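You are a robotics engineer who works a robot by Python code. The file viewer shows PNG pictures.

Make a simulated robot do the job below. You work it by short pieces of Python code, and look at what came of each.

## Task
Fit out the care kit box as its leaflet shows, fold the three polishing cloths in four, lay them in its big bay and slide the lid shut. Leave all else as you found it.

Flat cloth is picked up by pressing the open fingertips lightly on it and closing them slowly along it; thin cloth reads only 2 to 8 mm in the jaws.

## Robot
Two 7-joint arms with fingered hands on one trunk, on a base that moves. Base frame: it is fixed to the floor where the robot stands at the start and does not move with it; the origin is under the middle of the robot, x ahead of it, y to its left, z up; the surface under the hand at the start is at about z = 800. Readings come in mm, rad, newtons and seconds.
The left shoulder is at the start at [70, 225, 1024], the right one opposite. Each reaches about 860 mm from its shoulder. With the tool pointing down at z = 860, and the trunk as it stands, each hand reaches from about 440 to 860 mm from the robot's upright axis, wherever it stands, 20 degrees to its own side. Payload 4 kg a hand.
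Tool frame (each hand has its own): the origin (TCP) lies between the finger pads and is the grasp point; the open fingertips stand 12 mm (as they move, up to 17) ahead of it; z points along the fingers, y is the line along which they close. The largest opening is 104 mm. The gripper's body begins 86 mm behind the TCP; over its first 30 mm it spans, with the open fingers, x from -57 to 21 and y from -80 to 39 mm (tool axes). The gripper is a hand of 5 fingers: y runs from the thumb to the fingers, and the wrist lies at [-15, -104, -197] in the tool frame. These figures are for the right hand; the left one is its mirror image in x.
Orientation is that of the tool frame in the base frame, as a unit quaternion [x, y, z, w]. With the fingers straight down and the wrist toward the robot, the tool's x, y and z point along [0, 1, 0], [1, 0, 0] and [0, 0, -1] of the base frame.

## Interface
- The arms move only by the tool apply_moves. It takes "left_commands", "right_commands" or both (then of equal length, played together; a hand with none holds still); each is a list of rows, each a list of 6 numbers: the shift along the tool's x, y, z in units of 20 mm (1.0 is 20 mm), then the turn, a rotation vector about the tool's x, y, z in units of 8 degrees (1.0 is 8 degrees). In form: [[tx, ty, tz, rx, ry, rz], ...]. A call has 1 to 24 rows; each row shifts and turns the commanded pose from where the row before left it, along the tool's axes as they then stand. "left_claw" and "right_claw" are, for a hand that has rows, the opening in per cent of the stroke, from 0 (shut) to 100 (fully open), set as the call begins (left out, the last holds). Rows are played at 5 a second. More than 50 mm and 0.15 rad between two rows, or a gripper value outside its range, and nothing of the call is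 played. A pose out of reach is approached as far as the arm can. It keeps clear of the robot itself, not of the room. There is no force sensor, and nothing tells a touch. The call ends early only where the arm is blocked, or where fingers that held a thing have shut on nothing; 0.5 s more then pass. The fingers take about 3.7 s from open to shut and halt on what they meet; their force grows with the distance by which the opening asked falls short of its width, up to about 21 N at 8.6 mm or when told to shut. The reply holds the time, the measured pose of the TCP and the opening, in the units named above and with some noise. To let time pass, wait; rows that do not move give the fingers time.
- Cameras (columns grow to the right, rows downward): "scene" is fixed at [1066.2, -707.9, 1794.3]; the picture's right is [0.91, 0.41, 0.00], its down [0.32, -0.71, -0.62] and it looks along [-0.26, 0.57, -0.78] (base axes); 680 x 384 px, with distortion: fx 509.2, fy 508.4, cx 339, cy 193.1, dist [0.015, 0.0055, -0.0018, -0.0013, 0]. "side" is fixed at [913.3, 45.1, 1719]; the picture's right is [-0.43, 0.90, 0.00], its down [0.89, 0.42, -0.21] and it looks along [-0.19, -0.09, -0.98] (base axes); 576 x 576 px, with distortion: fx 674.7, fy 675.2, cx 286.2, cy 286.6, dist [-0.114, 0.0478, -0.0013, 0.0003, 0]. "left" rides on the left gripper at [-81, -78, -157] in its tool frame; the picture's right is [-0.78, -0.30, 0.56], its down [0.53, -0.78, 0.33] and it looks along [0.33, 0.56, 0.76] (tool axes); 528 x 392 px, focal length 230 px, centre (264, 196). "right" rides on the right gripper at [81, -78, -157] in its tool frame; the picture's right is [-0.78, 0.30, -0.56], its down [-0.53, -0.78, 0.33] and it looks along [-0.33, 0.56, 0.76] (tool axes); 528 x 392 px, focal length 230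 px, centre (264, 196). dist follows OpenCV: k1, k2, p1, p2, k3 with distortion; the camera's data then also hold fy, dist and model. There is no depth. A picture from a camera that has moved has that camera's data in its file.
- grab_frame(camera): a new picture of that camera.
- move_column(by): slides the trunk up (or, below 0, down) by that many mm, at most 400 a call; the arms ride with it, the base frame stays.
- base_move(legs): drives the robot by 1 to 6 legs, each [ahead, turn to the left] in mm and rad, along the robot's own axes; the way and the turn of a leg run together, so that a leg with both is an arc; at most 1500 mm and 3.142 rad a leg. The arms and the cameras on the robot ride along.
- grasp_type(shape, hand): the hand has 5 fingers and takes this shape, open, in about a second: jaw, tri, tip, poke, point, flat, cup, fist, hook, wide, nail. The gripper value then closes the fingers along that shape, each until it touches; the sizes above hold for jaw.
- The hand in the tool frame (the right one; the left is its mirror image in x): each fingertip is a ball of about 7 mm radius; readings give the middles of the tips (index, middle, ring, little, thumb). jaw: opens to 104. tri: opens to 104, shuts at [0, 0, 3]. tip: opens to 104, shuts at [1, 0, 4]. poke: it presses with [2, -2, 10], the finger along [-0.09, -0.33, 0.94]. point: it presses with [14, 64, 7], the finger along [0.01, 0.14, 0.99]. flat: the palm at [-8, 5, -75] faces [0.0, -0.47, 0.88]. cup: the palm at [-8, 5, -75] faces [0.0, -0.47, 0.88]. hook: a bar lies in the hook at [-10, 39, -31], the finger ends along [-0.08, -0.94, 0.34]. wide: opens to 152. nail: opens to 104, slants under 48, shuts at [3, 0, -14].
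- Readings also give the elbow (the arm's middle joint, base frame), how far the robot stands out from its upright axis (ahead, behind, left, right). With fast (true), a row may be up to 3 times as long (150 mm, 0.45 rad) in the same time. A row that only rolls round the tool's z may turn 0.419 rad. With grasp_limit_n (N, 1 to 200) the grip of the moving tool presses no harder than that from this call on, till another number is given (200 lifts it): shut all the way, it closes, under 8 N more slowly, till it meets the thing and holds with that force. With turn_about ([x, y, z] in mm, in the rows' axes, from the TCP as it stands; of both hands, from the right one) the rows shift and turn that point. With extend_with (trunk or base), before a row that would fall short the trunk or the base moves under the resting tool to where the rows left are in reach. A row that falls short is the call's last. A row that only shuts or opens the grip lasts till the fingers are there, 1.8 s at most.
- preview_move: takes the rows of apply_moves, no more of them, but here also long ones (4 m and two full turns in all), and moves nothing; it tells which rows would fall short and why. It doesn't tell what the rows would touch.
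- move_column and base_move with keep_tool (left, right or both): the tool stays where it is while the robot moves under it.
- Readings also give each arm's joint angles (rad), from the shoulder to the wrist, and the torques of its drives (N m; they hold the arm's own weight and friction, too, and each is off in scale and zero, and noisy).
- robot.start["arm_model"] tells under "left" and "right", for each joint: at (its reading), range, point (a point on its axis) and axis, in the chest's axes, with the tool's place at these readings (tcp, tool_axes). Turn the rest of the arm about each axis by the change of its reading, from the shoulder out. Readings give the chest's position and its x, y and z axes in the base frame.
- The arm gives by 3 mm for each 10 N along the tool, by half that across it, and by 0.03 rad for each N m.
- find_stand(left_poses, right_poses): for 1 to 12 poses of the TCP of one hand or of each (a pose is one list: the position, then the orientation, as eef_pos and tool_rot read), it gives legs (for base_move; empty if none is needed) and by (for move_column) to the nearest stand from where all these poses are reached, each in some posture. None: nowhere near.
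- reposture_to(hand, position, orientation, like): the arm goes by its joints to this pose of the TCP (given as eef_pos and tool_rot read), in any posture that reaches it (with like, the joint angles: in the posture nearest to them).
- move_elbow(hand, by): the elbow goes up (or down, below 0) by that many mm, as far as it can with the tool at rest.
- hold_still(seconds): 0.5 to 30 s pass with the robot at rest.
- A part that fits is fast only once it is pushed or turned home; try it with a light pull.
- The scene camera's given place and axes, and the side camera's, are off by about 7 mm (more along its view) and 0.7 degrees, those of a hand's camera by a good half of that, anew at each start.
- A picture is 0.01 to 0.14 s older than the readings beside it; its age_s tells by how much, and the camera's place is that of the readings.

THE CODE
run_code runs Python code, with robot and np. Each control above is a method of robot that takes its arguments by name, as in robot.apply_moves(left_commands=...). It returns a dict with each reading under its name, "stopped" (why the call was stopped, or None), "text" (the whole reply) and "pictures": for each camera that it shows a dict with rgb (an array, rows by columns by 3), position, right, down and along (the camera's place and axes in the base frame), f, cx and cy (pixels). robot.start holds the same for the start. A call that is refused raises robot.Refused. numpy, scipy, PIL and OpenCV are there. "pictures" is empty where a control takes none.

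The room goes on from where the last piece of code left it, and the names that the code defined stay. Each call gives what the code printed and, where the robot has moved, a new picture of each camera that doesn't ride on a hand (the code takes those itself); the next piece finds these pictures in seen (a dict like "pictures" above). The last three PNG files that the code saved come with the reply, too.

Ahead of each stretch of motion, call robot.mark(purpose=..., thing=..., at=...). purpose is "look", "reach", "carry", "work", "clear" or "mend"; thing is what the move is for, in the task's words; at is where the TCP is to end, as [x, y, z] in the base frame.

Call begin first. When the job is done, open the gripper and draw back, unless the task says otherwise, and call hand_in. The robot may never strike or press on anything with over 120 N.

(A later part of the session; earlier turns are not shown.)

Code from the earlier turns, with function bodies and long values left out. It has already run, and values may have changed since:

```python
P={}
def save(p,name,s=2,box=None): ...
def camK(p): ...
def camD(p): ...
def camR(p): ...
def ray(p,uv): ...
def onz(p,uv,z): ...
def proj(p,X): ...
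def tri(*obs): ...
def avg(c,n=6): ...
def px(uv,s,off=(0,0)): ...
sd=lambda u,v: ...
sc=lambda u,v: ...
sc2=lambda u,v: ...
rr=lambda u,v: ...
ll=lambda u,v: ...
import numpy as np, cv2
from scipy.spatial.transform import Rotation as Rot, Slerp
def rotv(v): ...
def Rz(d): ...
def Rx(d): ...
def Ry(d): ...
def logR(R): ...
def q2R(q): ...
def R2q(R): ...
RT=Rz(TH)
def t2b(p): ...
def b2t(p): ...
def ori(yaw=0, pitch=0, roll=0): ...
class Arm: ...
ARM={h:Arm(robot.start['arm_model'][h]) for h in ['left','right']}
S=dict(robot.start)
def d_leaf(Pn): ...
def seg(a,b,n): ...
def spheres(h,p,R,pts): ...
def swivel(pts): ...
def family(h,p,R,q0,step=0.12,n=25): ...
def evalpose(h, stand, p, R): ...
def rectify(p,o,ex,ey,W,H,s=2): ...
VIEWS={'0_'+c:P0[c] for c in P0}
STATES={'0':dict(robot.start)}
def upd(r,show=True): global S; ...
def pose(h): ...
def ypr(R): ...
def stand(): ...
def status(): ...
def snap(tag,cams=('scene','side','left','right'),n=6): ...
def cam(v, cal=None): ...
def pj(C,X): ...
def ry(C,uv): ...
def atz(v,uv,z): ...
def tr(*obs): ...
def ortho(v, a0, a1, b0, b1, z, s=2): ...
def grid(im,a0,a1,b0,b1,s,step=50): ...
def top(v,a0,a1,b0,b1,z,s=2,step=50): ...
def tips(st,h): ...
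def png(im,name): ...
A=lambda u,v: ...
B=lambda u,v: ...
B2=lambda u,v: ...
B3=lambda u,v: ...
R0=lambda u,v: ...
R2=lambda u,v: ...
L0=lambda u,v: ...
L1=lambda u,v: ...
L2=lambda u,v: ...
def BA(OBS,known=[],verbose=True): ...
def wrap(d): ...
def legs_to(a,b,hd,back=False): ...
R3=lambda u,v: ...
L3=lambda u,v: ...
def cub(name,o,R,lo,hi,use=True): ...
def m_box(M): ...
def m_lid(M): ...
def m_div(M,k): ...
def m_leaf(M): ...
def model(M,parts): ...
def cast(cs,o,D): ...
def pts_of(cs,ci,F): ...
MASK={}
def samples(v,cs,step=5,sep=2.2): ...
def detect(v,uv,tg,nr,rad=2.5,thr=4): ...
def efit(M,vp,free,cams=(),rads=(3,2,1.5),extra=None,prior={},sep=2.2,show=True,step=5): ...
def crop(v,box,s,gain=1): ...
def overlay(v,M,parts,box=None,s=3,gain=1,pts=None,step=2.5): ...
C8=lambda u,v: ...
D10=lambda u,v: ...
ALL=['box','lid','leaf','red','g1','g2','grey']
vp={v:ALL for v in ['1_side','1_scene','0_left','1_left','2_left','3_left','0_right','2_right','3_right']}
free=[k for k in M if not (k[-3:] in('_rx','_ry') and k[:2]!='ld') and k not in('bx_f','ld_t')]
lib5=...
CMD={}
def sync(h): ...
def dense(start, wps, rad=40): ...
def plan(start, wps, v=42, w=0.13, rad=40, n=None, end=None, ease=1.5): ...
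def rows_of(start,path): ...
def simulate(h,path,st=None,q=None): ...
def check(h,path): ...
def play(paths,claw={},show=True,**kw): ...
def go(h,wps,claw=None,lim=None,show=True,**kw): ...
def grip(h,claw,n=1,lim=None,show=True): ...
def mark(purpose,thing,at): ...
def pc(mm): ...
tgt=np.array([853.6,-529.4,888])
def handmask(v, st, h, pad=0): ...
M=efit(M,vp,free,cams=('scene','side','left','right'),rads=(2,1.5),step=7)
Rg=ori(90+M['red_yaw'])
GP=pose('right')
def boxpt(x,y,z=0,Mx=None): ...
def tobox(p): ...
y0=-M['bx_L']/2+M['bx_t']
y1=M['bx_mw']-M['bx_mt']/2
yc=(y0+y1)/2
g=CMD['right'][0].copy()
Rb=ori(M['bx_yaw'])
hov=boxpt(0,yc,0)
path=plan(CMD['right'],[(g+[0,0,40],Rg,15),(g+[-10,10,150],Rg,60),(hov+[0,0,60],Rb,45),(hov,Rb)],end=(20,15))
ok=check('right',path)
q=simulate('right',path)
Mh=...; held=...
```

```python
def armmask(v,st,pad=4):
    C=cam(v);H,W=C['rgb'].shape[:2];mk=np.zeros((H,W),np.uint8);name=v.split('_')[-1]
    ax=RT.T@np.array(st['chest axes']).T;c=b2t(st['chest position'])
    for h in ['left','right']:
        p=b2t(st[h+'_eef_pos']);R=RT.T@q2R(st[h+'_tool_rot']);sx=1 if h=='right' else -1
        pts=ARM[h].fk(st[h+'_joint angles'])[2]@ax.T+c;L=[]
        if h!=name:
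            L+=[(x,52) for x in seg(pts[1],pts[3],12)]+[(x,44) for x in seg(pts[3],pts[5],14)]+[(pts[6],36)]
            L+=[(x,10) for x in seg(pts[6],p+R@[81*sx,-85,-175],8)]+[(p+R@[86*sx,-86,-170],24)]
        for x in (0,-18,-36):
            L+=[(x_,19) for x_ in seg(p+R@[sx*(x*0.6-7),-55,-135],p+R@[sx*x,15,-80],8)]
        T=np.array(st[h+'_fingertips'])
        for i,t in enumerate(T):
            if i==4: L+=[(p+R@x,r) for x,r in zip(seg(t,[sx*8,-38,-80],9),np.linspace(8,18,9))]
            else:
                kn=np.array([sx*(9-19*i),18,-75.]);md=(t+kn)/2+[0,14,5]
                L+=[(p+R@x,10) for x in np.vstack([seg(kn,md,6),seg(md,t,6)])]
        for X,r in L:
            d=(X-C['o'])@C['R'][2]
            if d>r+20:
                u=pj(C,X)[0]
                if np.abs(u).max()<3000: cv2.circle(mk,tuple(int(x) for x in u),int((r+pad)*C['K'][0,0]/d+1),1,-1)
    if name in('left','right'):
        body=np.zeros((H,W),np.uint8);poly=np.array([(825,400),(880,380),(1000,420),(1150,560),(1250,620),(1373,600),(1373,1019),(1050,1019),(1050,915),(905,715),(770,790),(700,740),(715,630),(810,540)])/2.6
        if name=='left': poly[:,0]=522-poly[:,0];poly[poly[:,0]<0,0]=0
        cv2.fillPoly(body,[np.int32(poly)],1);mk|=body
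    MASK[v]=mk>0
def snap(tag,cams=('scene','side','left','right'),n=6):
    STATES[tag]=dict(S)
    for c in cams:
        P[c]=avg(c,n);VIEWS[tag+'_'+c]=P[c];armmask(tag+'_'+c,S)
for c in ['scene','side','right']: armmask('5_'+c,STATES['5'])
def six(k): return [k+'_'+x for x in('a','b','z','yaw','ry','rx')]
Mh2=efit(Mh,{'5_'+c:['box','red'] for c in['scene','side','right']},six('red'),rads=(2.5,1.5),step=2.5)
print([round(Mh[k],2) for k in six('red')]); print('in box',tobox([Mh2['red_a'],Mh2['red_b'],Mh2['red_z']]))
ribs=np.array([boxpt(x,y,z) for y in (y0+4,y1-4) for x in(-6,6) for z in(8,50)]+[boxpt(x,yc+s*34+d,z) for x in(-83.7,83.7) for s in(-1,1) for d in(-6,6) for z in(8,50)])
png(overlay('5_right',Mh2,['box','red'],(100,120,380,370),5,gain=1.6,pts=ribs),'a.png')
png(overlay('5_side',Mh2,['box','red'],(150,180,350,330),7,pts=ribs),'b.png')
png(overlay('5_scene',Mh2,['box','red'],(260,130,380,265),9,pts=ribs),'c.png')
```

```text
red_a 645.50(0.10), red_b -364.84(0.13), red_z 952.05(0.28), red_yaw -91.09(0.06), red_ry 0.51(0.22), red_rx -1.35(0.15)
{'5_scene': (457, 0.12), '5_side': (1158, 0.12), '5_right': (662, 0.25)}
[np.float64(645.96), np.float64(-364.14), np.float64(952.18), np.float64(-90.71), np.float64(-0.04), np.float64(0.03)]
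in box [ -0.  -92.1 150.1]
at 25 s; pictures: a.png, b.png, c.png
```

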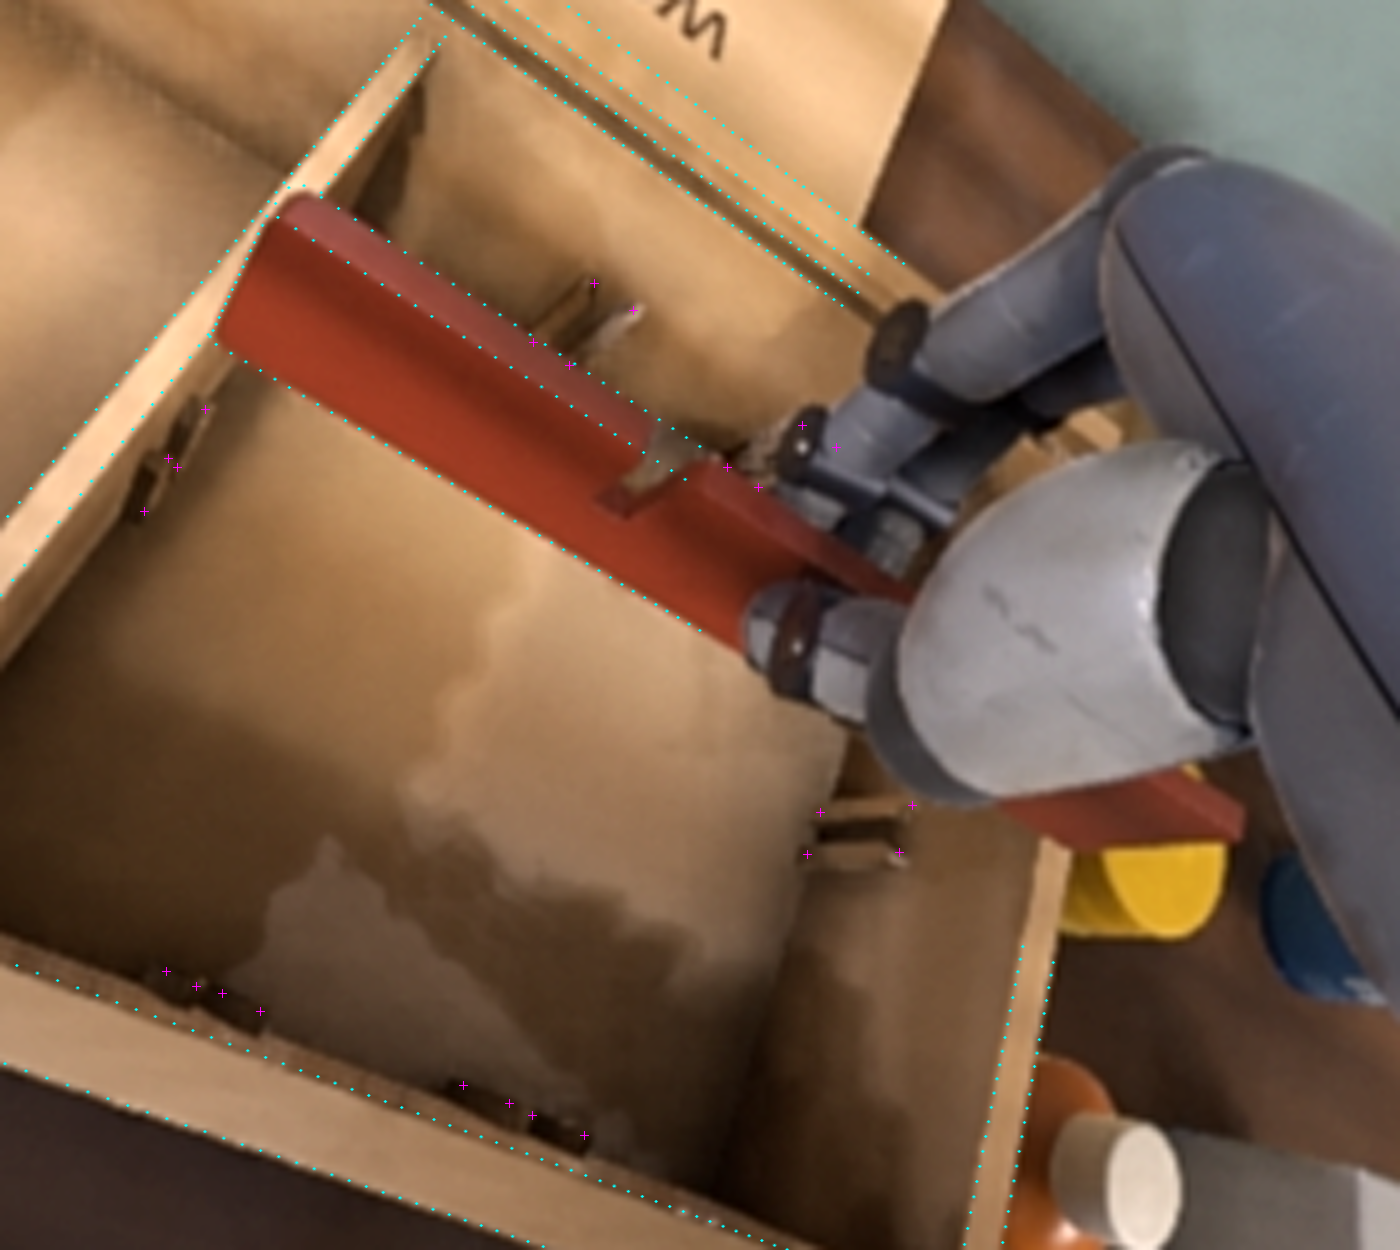

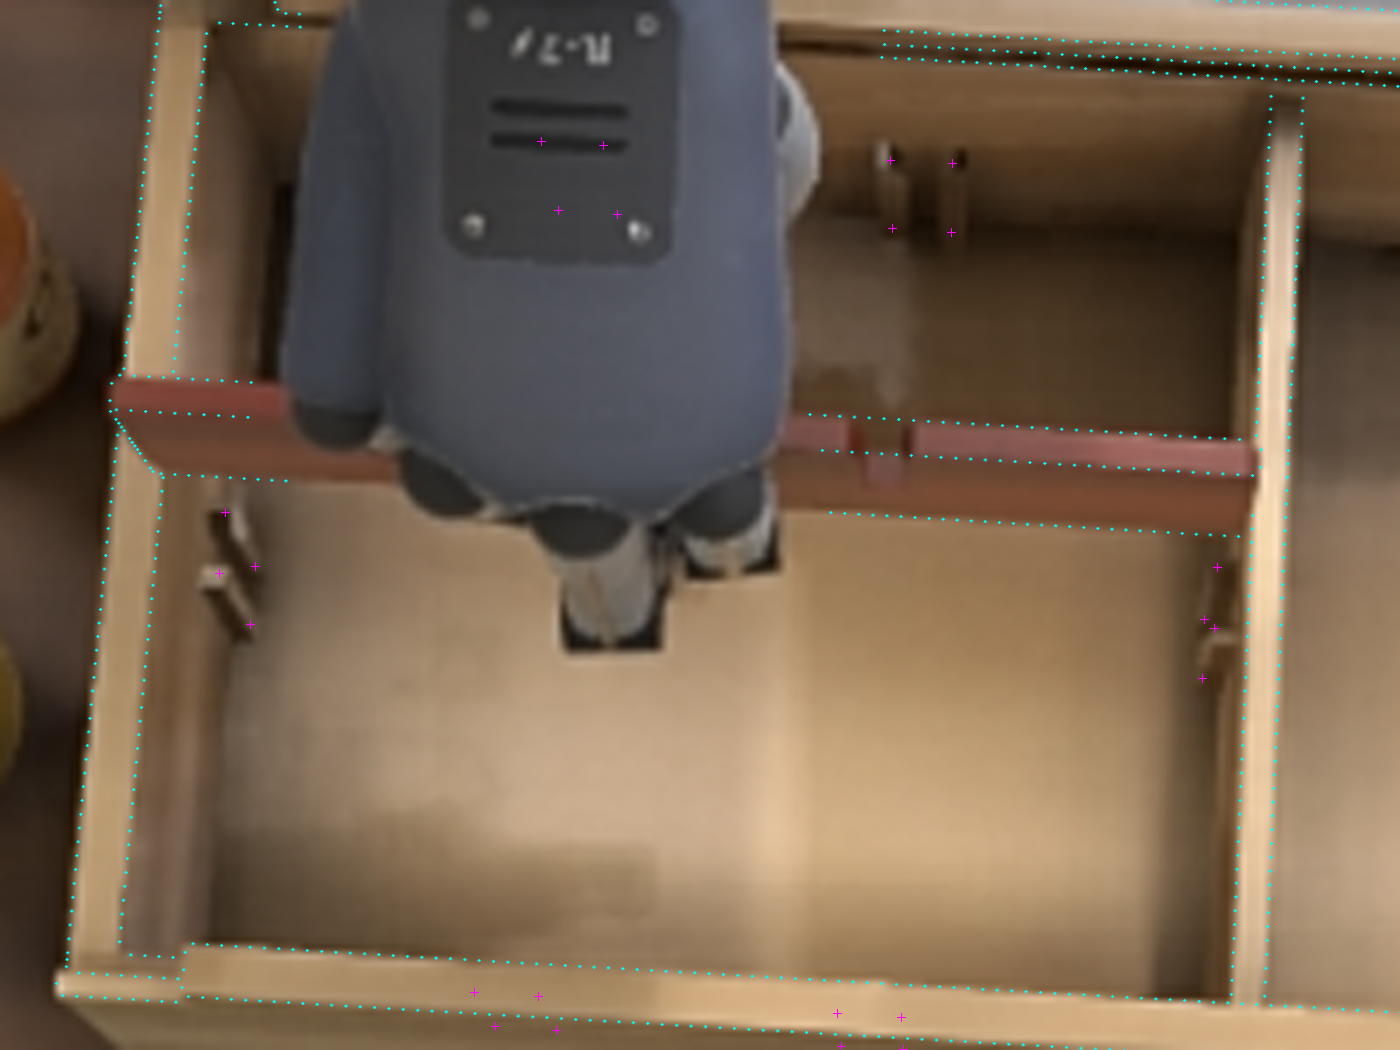

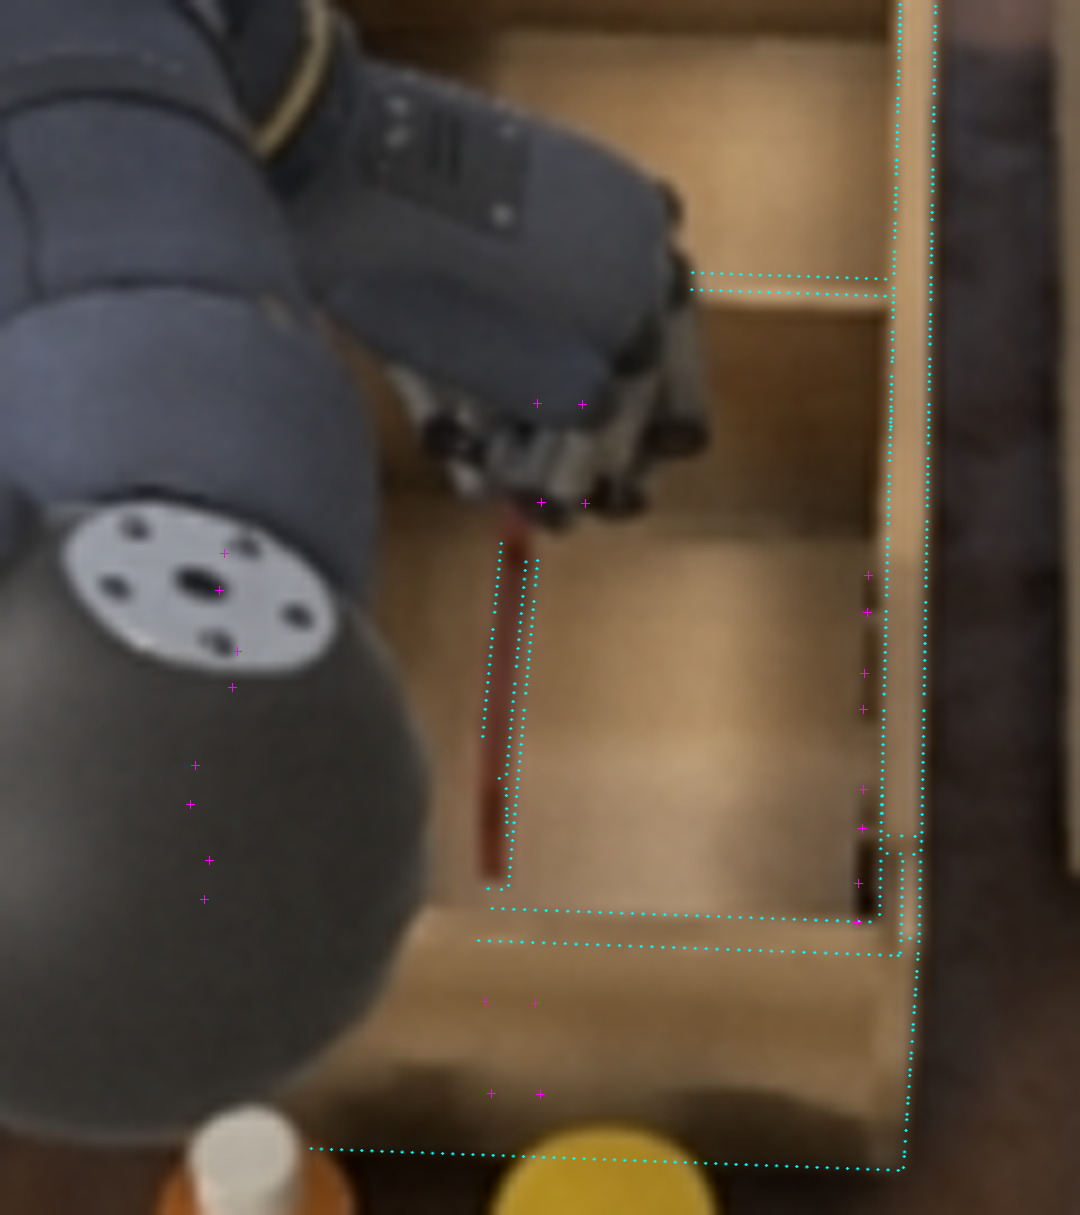

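```python
def objT(Mx,k): return np.array([Mx[k+'_a'],Mx[k+'_b'],Mx[k+'_z']]),Rz(Mx[k+'_yaw'])@Ry(Mx[k+'_ry'])@Rx(Mx[k+'_rx'])
def setT(Mx,k,o,R):
    e=Rot.from_matrix(R).as_euler('ZYX',degrees=True); N=dict(Mx); N.update({k+'_a':o[0],k+'_b':o[1],k+'_z':o[2],k+'_yaw':e[0],k+'_ry':e[1],k+'_rx':e[2]}); return N
def tool_for(cur,want,tool):
    D=want[1]@cur[1].T; return want[0]+D@(tool[0]-cur[0]),D@tool[1]
Mh2['red_b']+=0.2; Mh2['red_ry']=0.3
cur=objT(Mh2,'red'); T0=CMD['right']
want=lambda z:(np.r_[boxpt(0,yc)[:2],z],Rz(M['bx_yaw']-90))
w1=tool_for(cur,want(945),T0); w2=tool_for(cur,want(906),T0)
print(w2[0],ypr(w2[1]))
GP=pose('right')
mark('carry','red divider',w2[0])
go('right',[w1+(2,),w2],v=10)
snap('6')
Mh=held('red',GP,Mh2)
Mh3=efit(Mh,{'6_'+c:['box','red'] for c in['scene','side','right']},six('red')+['bx_a','bx_b','bx_yaw'],rads=(2,1.5),step=2.5)
print([round(Mh[k],2) for k in six('red')]); print('in box',tobox([Mh3['red_a'],Mh3['red_b'],Mh3['red_z']]))
png(overlay('6_right',Mh3,['box','red'],(100,120,380,370),5,gain=1.6,pts=ribs),'a.png')
png(overlay('6_side',Mh3,['box','red'],(150,180,350,330),7,pts=ribs),'b.png')
```

```text
[ 645.8 -362.3  895.9] [-0.5  1.4 -0.3]
t 27.3 stand [ 144.2 -376.7   27.4 1289.9]
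  right [ 645.5 -362.6  896.6] [-0.2  1.2 -0.4] err [-0.3 -0.3  0.7] [-0.1  0.1  0.3] w 0.9 elb [ 608.1 -657.1 1203. ] q [1.21, 0.86, -1.87, 2.13, 0.41, -1.5, 2.01]
red_a 645.63(0.10), red_b -363.56(0.15), red_z 906.90(0.26), red_yaw -90.50(0.07), red_ry 0.08(0.21), red_rx -0.04(0.14), bx_a 646.65(0.02), bx_b -273.24(0.03), bx_yaw -0.78(0.01)
{'6_scene': (469, 0.13), '6_side': (1188, 0.13), '6_right': (634, 0.24)}
[np.float64(645.58), np.float64(-363.26), np.float64(906.96), np.float64(-90.58), np.float64(-0.2), np.float64(-0.04)]
in box [  0.1 -90.8 104.9]
at 27 s; pictures: scene, side, a.png, b.png
```

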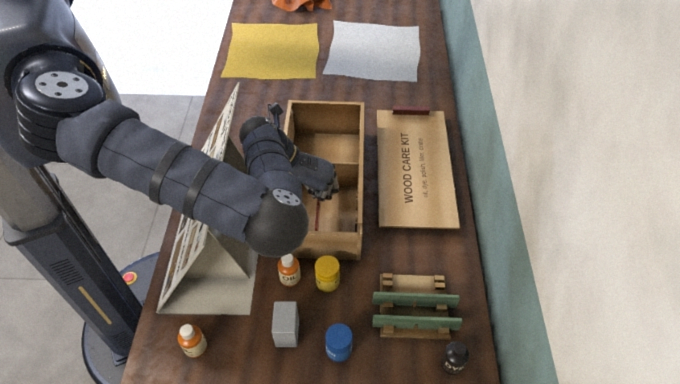

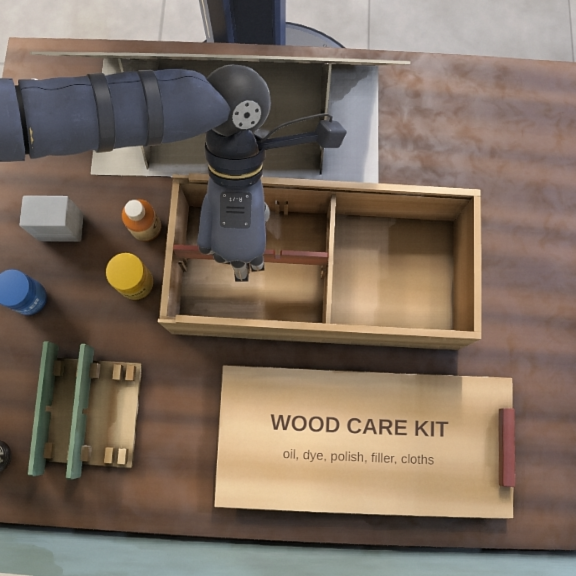

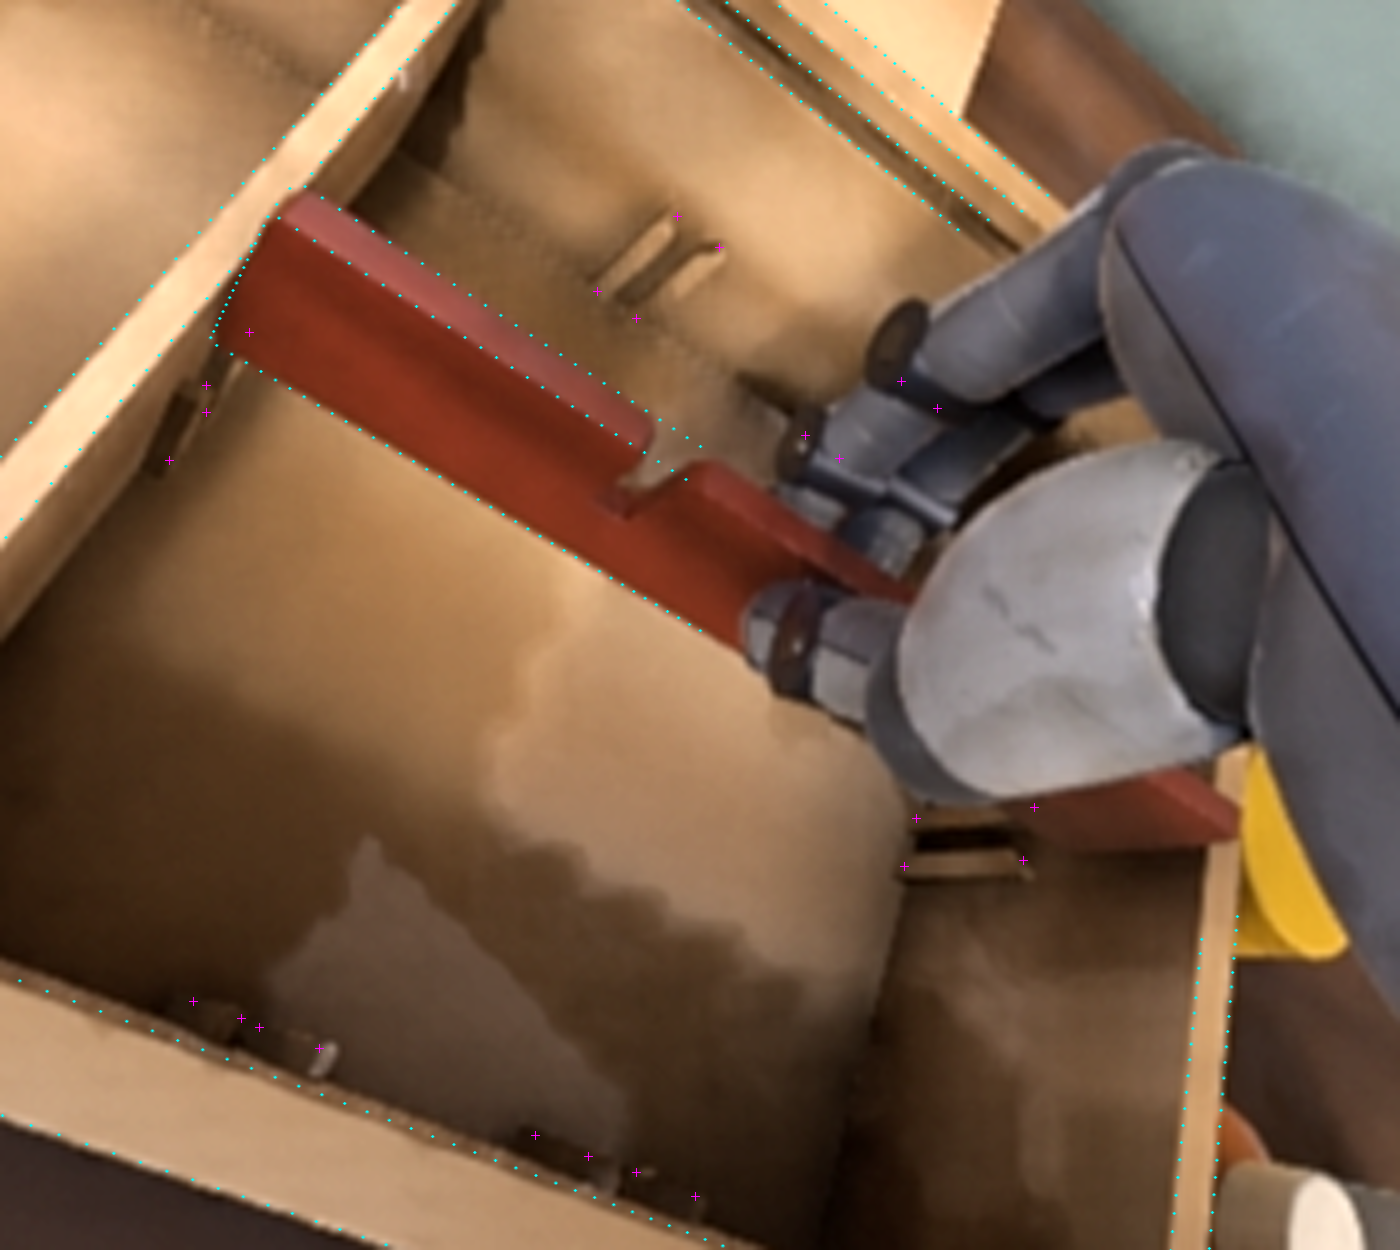

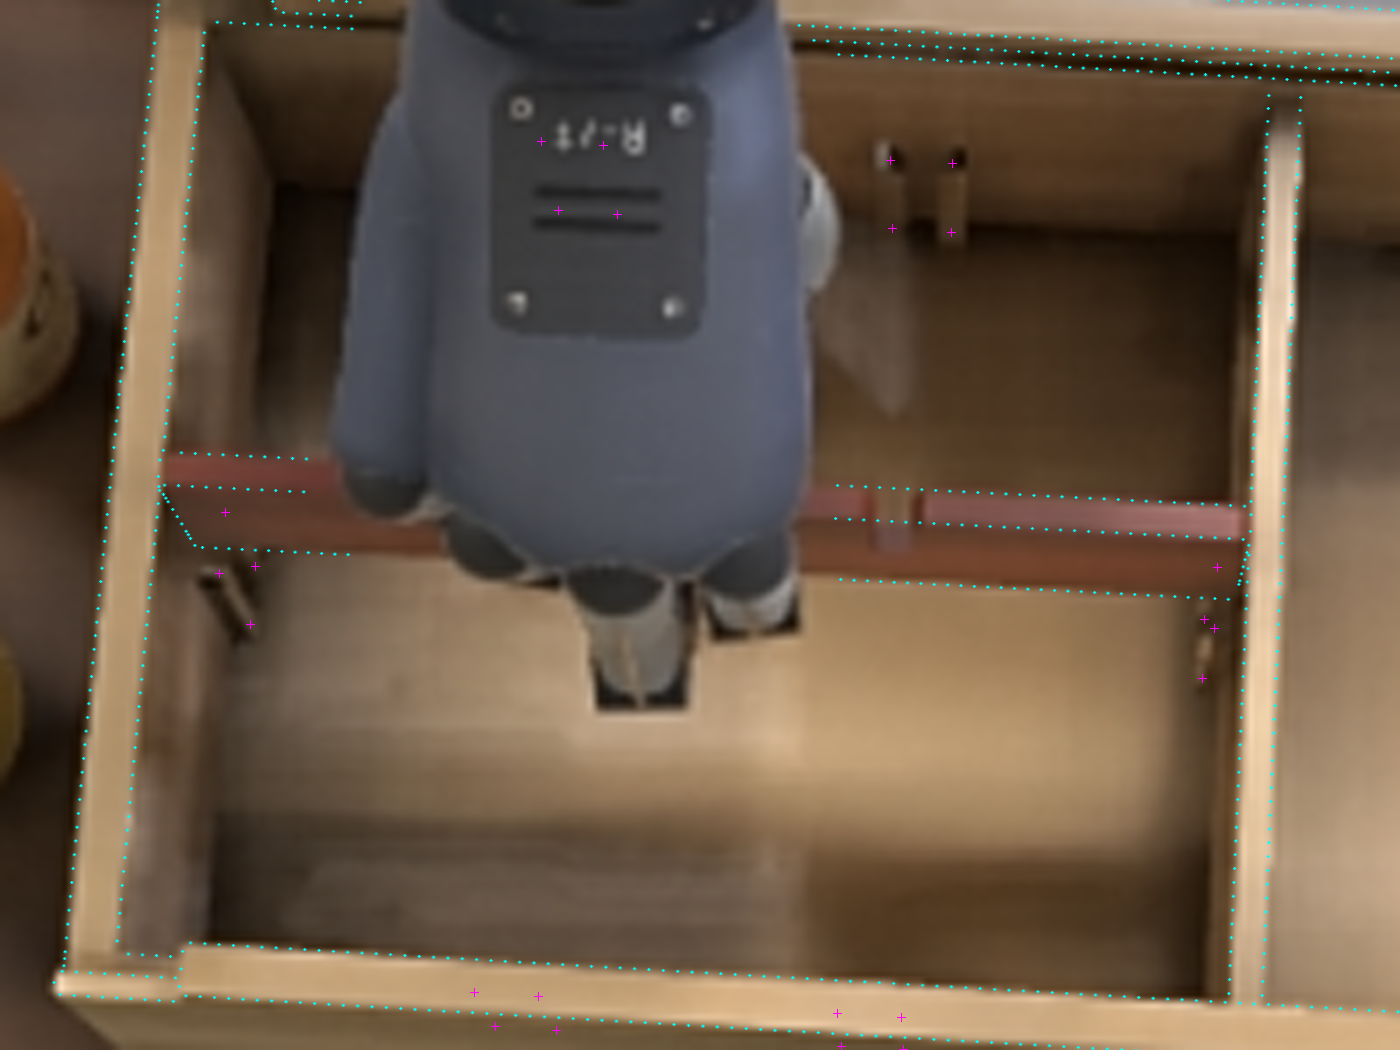

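```python
for k in ['bx_a','bx_b','bx_yaw']: M[k]=Mh3[k]
o,d=ry(cam('1_side'),px((700,302),6,(140,160))); ol=tobox(o); dl=Rz(M['bx_yaw']).T@d
xw=-M['bx_W']/2+M['bx_t']; print('floor',ol+dl*(xw-ol[0])/dl[0])
cur=objT(Mh3,'red'); T0=CMD['right']
w1=tool_for(cur,want(902),T0); w2=tool_for(cur,want(853),T0)
GP=pose('right')
mark('carry','red divider',w2[0])
go('right',[w1+(1,),w2],v=7)
snap('7')
Mh=held('red',GP,Mh3)
Mh4=efit(Mh,{'7_'+c:['box','red'] for c in['scene','side','right']},six('red')+['bx_a','bx_b','bx_yaw'],rads=(2,1.5),step=2.5)
print([round(Mh[k],2) for k in six('red')]); print('in box',tobox([Mh4['red_a'],Mh4['red_b'],Mh4['red_z']]))
print(S['right_fingertips'])
png(overlay('7_right',Mh4,['box','red'],(100,100,400,370),4.5,gain=1.6),'a.png')
png(overlay('7_side',Mh4,[],(150,180,350,330),7),'b.png')
```

```text
floor [-87.7 -92.3   0.8]
t 29.6 stand [ 144.2 -376.2   27.4 1290.1]
  right [ 645.2 -363.   842.3] [-0.6  1.2 -0.4] err [-0.4 -0.4  0.3] [-0.   0.1  0.2] w 0.9 elb [ 603.7 -644.5 1177. ] q [1.12, 0.8, -1.92, 2.0, 0.31, -1.42, 2.07]
red_a 645.37(0.14), red_b -363.34(0.32), red_z 852.45(0.51), red_yaw -90.62(0.12), red_ry -1.18(0.43), red_rx 0.33(2.69), bx_a 646.79(0.03), bx_b -273.30(0.04), bx_yaw -0.75(0.01)
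{'7_scene': (478, 0.11), '7_side': (1139, 0.2), '7_right': (438, 0.32)}
[np.float64(645.34), np.float64(-363.98), np.float64(852.6), np.float64(-90.91), np.float64(0.09), np.float64(-0.04)]
in box [ -0.  -90.1  50.5]
[[8.5, 7.8, 4.5], [-8.5, 6.3, 3.7], [-24.5, -3.6, -65.9], [-37.7, -5.6, -71.4], [-0.1, -8.1, 2.8]]
at 30 s; pictures: scene, side, a.png, b.png
```

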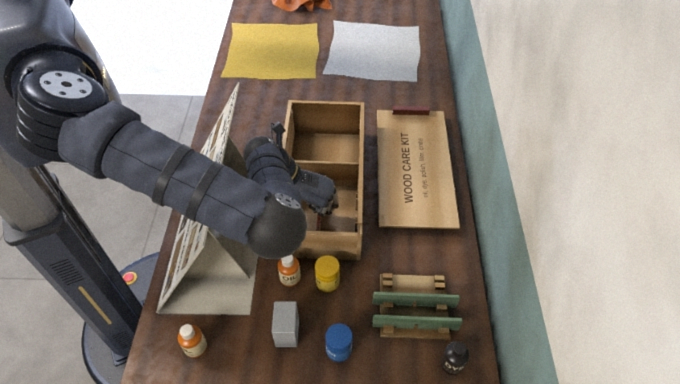

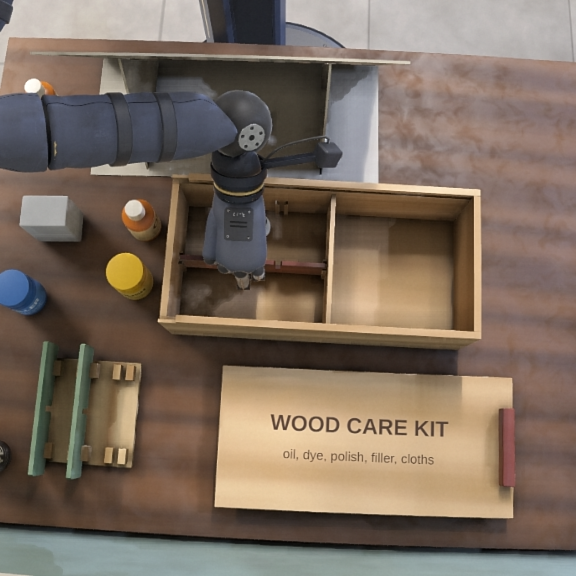

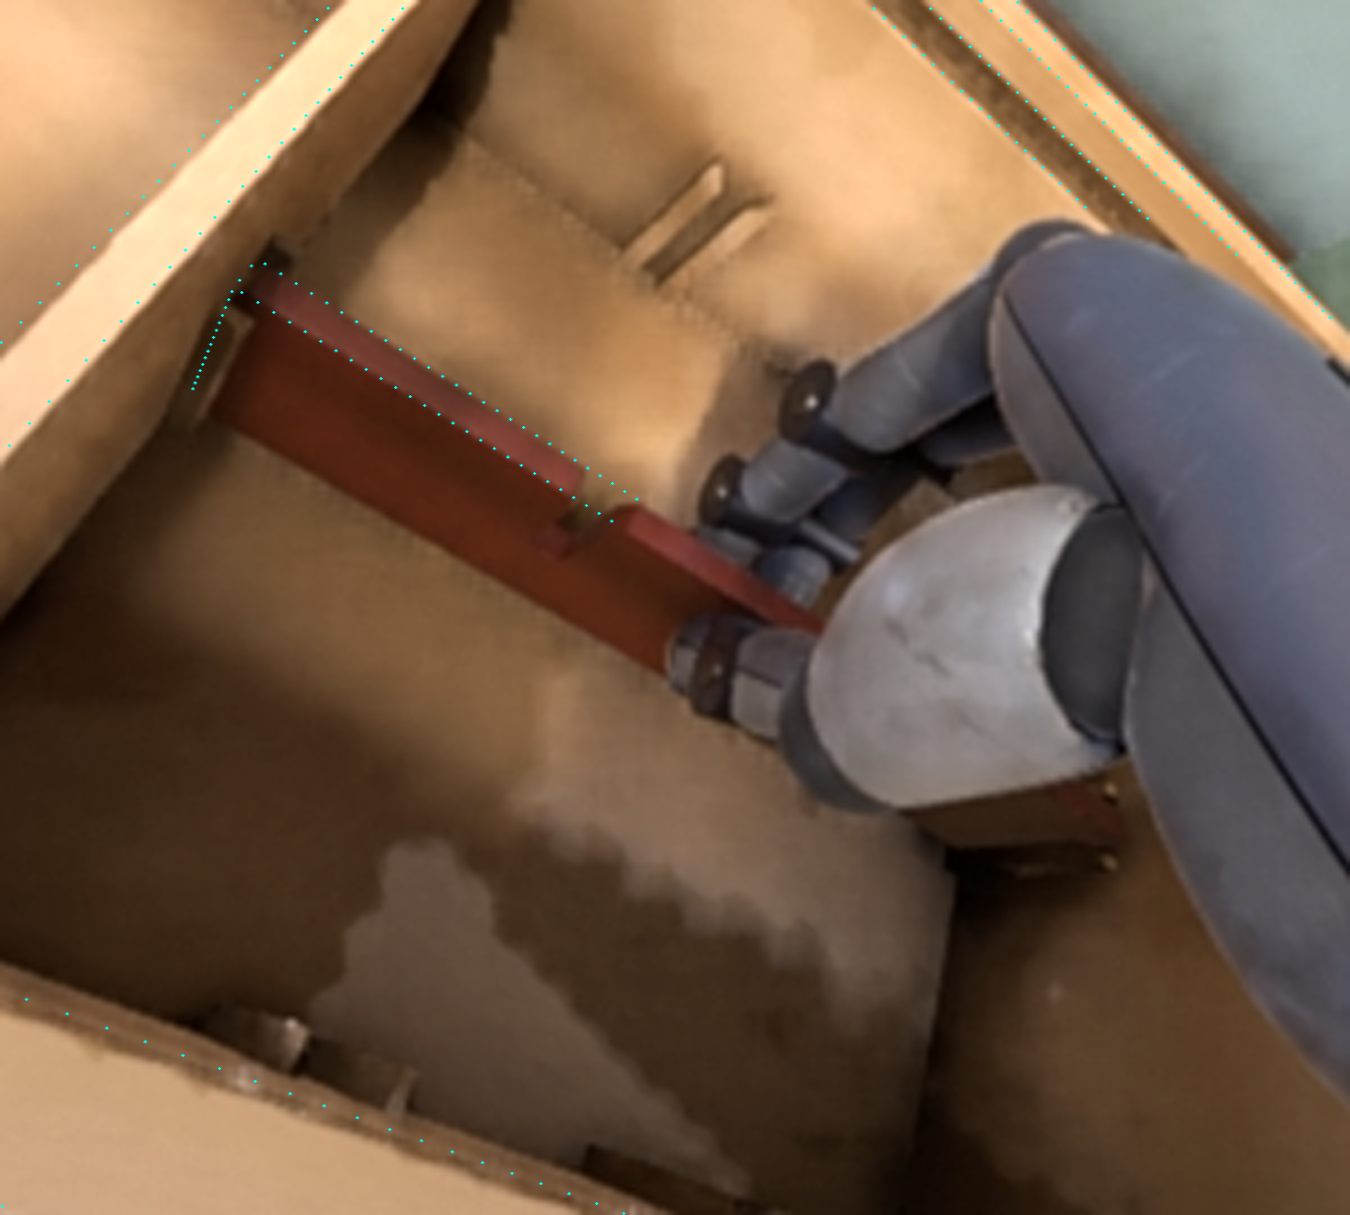

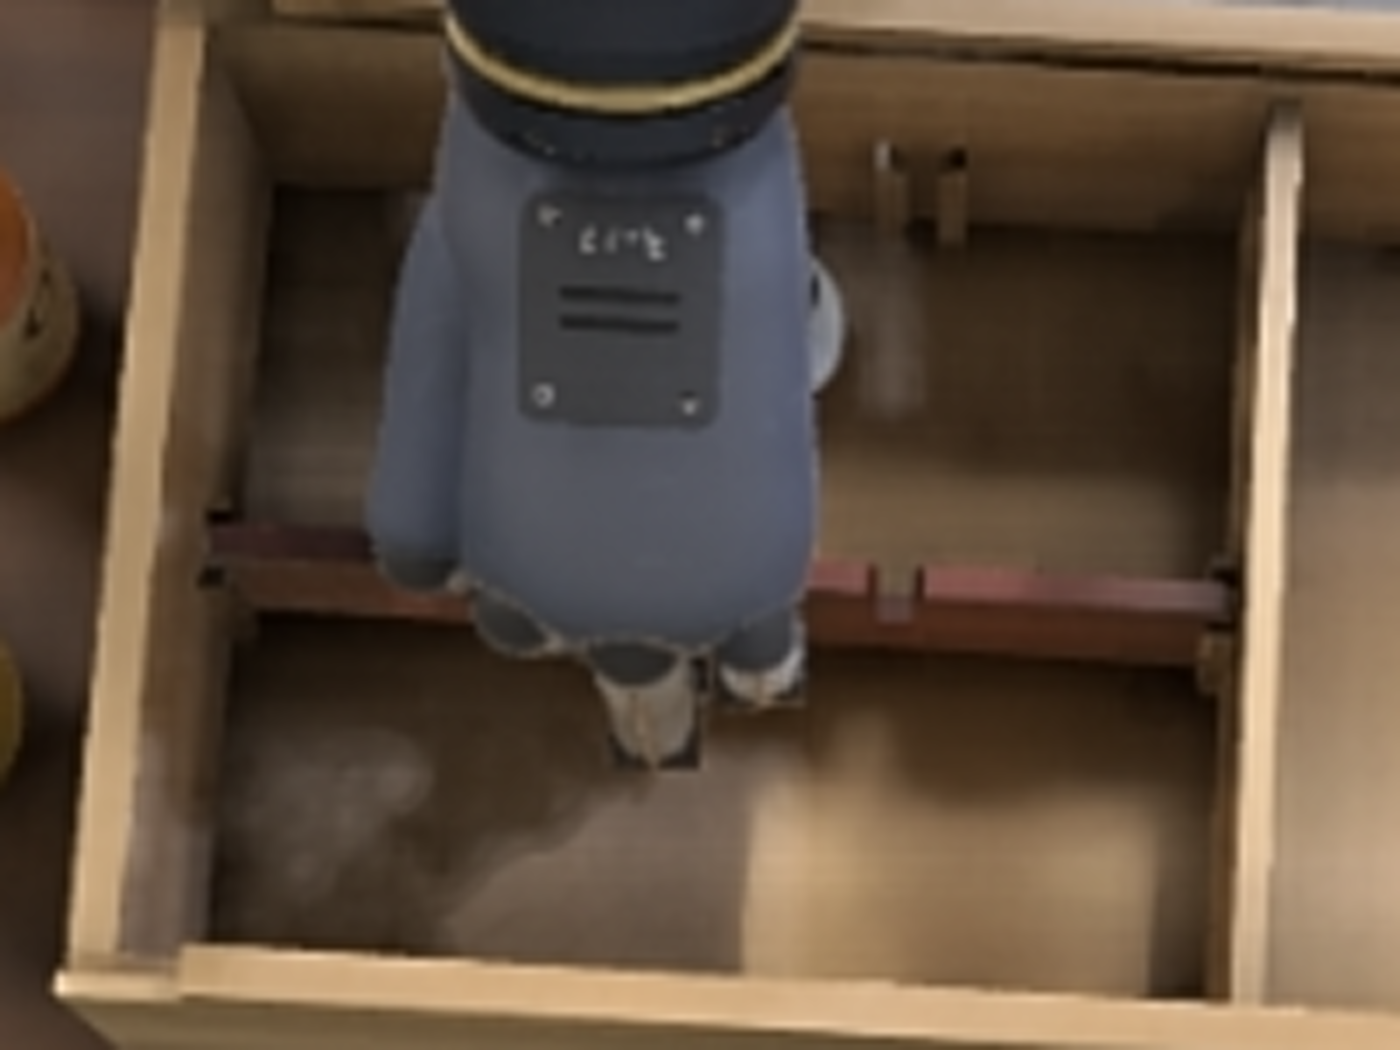

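```python
p,R=CMD['right']
mark('work','red divider',p-[0,0,4])
go('right',[(p-[0,0,4],R)],v=4,n=2)
print(S['right_fingertips'],S['right_joint torques'],STATES['7']['right_joint torques'])
snap('8',('side','right'))
a=crop('7_right',(120,130,330,270),6,1.6);b=crop('8_right',(120,130,330,270),6,1.6)
png(np.vstack([a,b]),'a.png')
```

```text
t 30.4 stand [ 143.4 -376.8   27.4 1290.2]
  right [ 645.3 -363.3  840.3] [-0.7  1.4 -0.4] err [-0.2 -0.7  2.3] [-0. -0. -0.] w 0.9 elb [ 603.7 -644.5 1176. ] q [1.11, 0.8, -1.92, 2.0, 0.31, -1.42, 2.08]
[[8.5, 7.8, 4.5], [-8.5, 6.3, 3.7], [-24.5, -3.6, -65.9], [-37.7, -5.6, -71.4], [-0.1, -8.1, 2.8]] [9.58, 2.59, 3.45, 1.38, -0.3, -0.2, -0.07] [10.79, 2.47, 3.6, 2.0, -0.41, -0.64, -0.09]
at 30 s; pictures: scene, side, a.png
```

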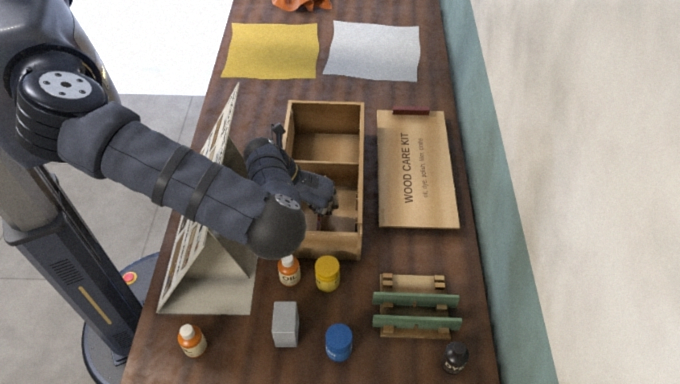

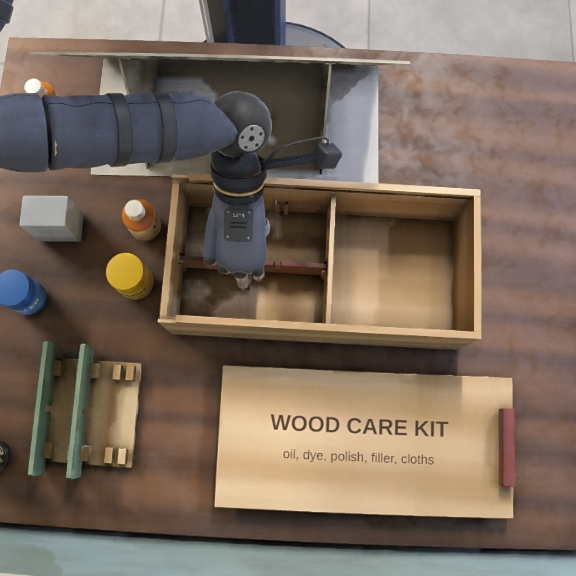

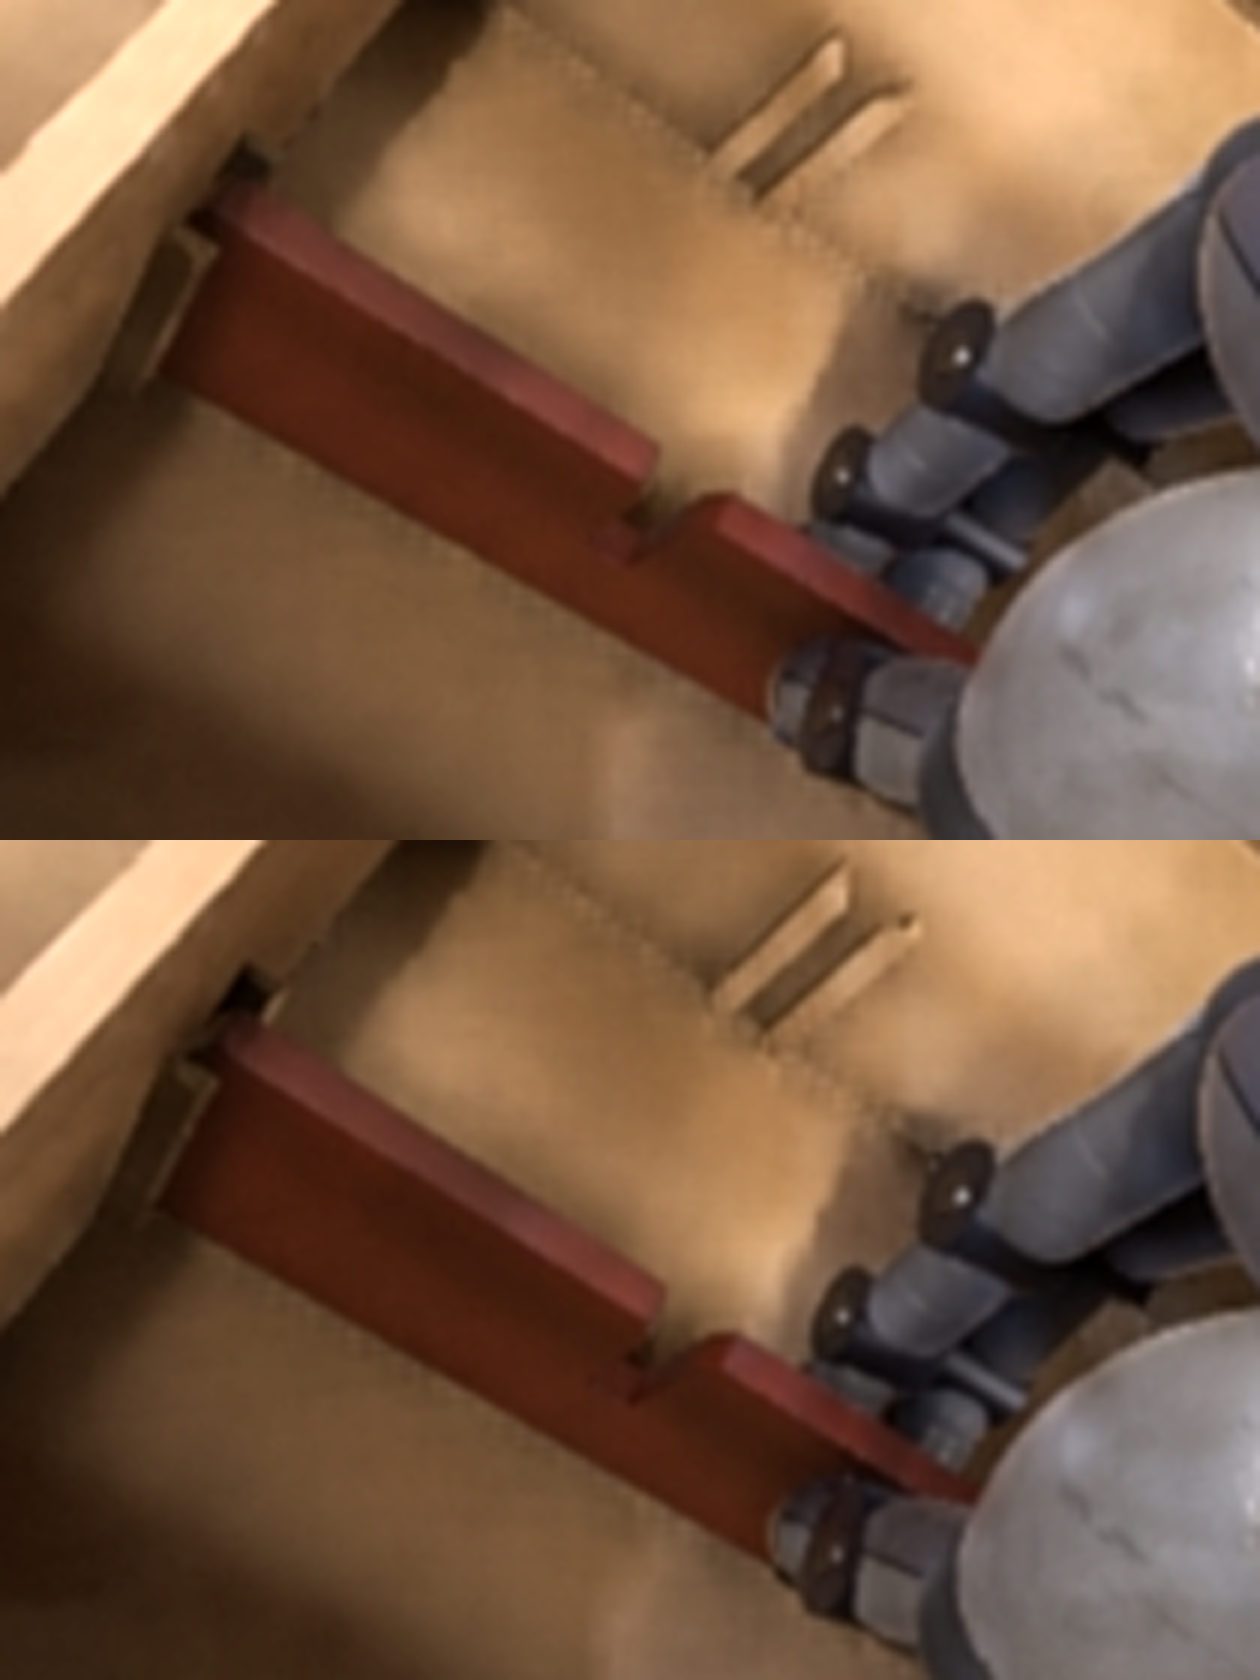

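```python
def onx(v,uv,x,ax=0):
    o,d=ry(cam(v),uv); ol=tobox(o); dl=Rz(M['bx_yaw']).T@d; return ol+dl*(x-ol[ax])/dl[ax]
for uv in [(520,15),(690,152),(860,272)]: print('far wall/floor',onx('7_right',px(uv,6,(120,130)),-xw))
for uv in [(200,403),(500,573),(750,715)]: print('red bottom',onx('8_right',px(uv,6,(120,130)),-3))
for uv in [(245,238),(450,365),(635,478)]: print('red top',onx('8_right',px((uv[0],uv[1]-2),6,(120,130)),-3))
for uv in [(955,880),(920,1100)]: print('end wall/floor',onx('7_right',px(uv,4.5,(100,100)),y0,1))
for uv in [(706,162),(752,197),(838,36),(912,90)]: print('rib',onx('7_right',px(uv,6,(120,130)),-xw-2))
```

```text
far wall/floor [87.7 -7.9  3.6]
far wall/floor [ 87.7 -45.7   1.4]
far wall/floor [ 87.7 -85.4   3. ]
red bottom [-3.  -3.7  0.7]
red bottom [ -3.  -50.6   2.1]
red bottom [ -3.  -95.9   3.3]
red top [-3.   1.3 46.4]
red top [ -3.  -24.4  46.9]
red top [ -3.  -50.   47.8]
end wall/floor [  -9.5 -189.5    3.9]
end wall/floor [ -55.5 -189.5    4.4]
rib [ 85.7 -48.7   4.1]
rib [ 85.7 -59.4   3.9]
rib [ 85.7 -48.9  47.2]
rib [ 85.7 -63.8  48.3]
at 30 s; pictures: none, as the robot has not moved
```

```python
M['bx_f']=4.5
M=setT(M,'red',boxpt(0,yc,49),Rz(M['bx_yaw']-90))
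p,R=CMD['right']
mark('clear','red divider',p+[0,0,110])
grip('right',pc(24),show=False)
def pick_green(k):
    p,R=CMD['right']
    Rg=ori(90+M[k+'_yaw']); g=np.array([M[k+'_a'],M[k+'_b'],M[k+'_z']-11])+Rz(M[k+'_yaw'])@[-24,0,0]
    path=plan(CMD['right'],[(np.r_[p[:2],975],R,45),(np.r_[g[:2],975],Rg,75),(g,Rg)],end=(25,13))
    ok=check('right',path); print(np.array([x[0] for x in path]))
    return g,path,ok
g,path,ok=pick_green('g1')
if ok:
    mark('reach','green divider',g)
    play({'right':path})
    snap('9')
    png(overlay('9_right',M,ALL,s=2.6,gain=1.3),'a.png')
```

```text
sim right rows 22 ikerr 0.000 leaflet 18 swivel 95..119 (end 119) reach 605 limit 0.23 q [1.13, 1.04, -1.8, 0.8, 2.63, -1.0, -1.82]
preview: every row is in reach
[[ 645.6 -362.6  851.9]
 [ 645.6 -362.6  890.3]
 [ 645.6 -362.7  932.1]
 [ 655.8 -374.7  967.5]
 [ 664.  -384.5  973.1]
 [ 676.6 -399.3  975. ]
 [ 691.6 -417.2  975. ]
 [ 706.7 -435.   975. ]
 [ 721.8 -452.9  975. ]
 [ 736.8 -470.7  975. ]
 [ 751.9 -488.6  975. ]
 [ 767.  -506.4  975. ]
 [ 781.9 -524.2  974.9]
 [ 794.4 -539.   973.1]
 [ 803.7 -550.   968.9]
 [ 811.5 -559.3  962.5]
 [ 825.9 -576.3  930.7]
 [ 828.5 -579.4  893.7]
 [ 828.5 -579.4  872.3]
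 [ 828.5 -579.4  858.9]
 [ 828.5 -579.4  847.1]
 [ 828.5 -579.4  842.8]]
t 36.8 stand [ 144.3 -376.6   27.4 1290.4]
  right [ 828.3 -580.3  843.1] [89.5  0.   0.2] err [-0.2 -0.9  0.3] [0.  0.2 0.1] w 22.4 elb [ 576.3 -715.4 1198. ] q [1.04, 1.04, -1.62, 0.8, 2.5, -1.03, -1.78]
at 37 s; pictures: scene, side, a.png
```

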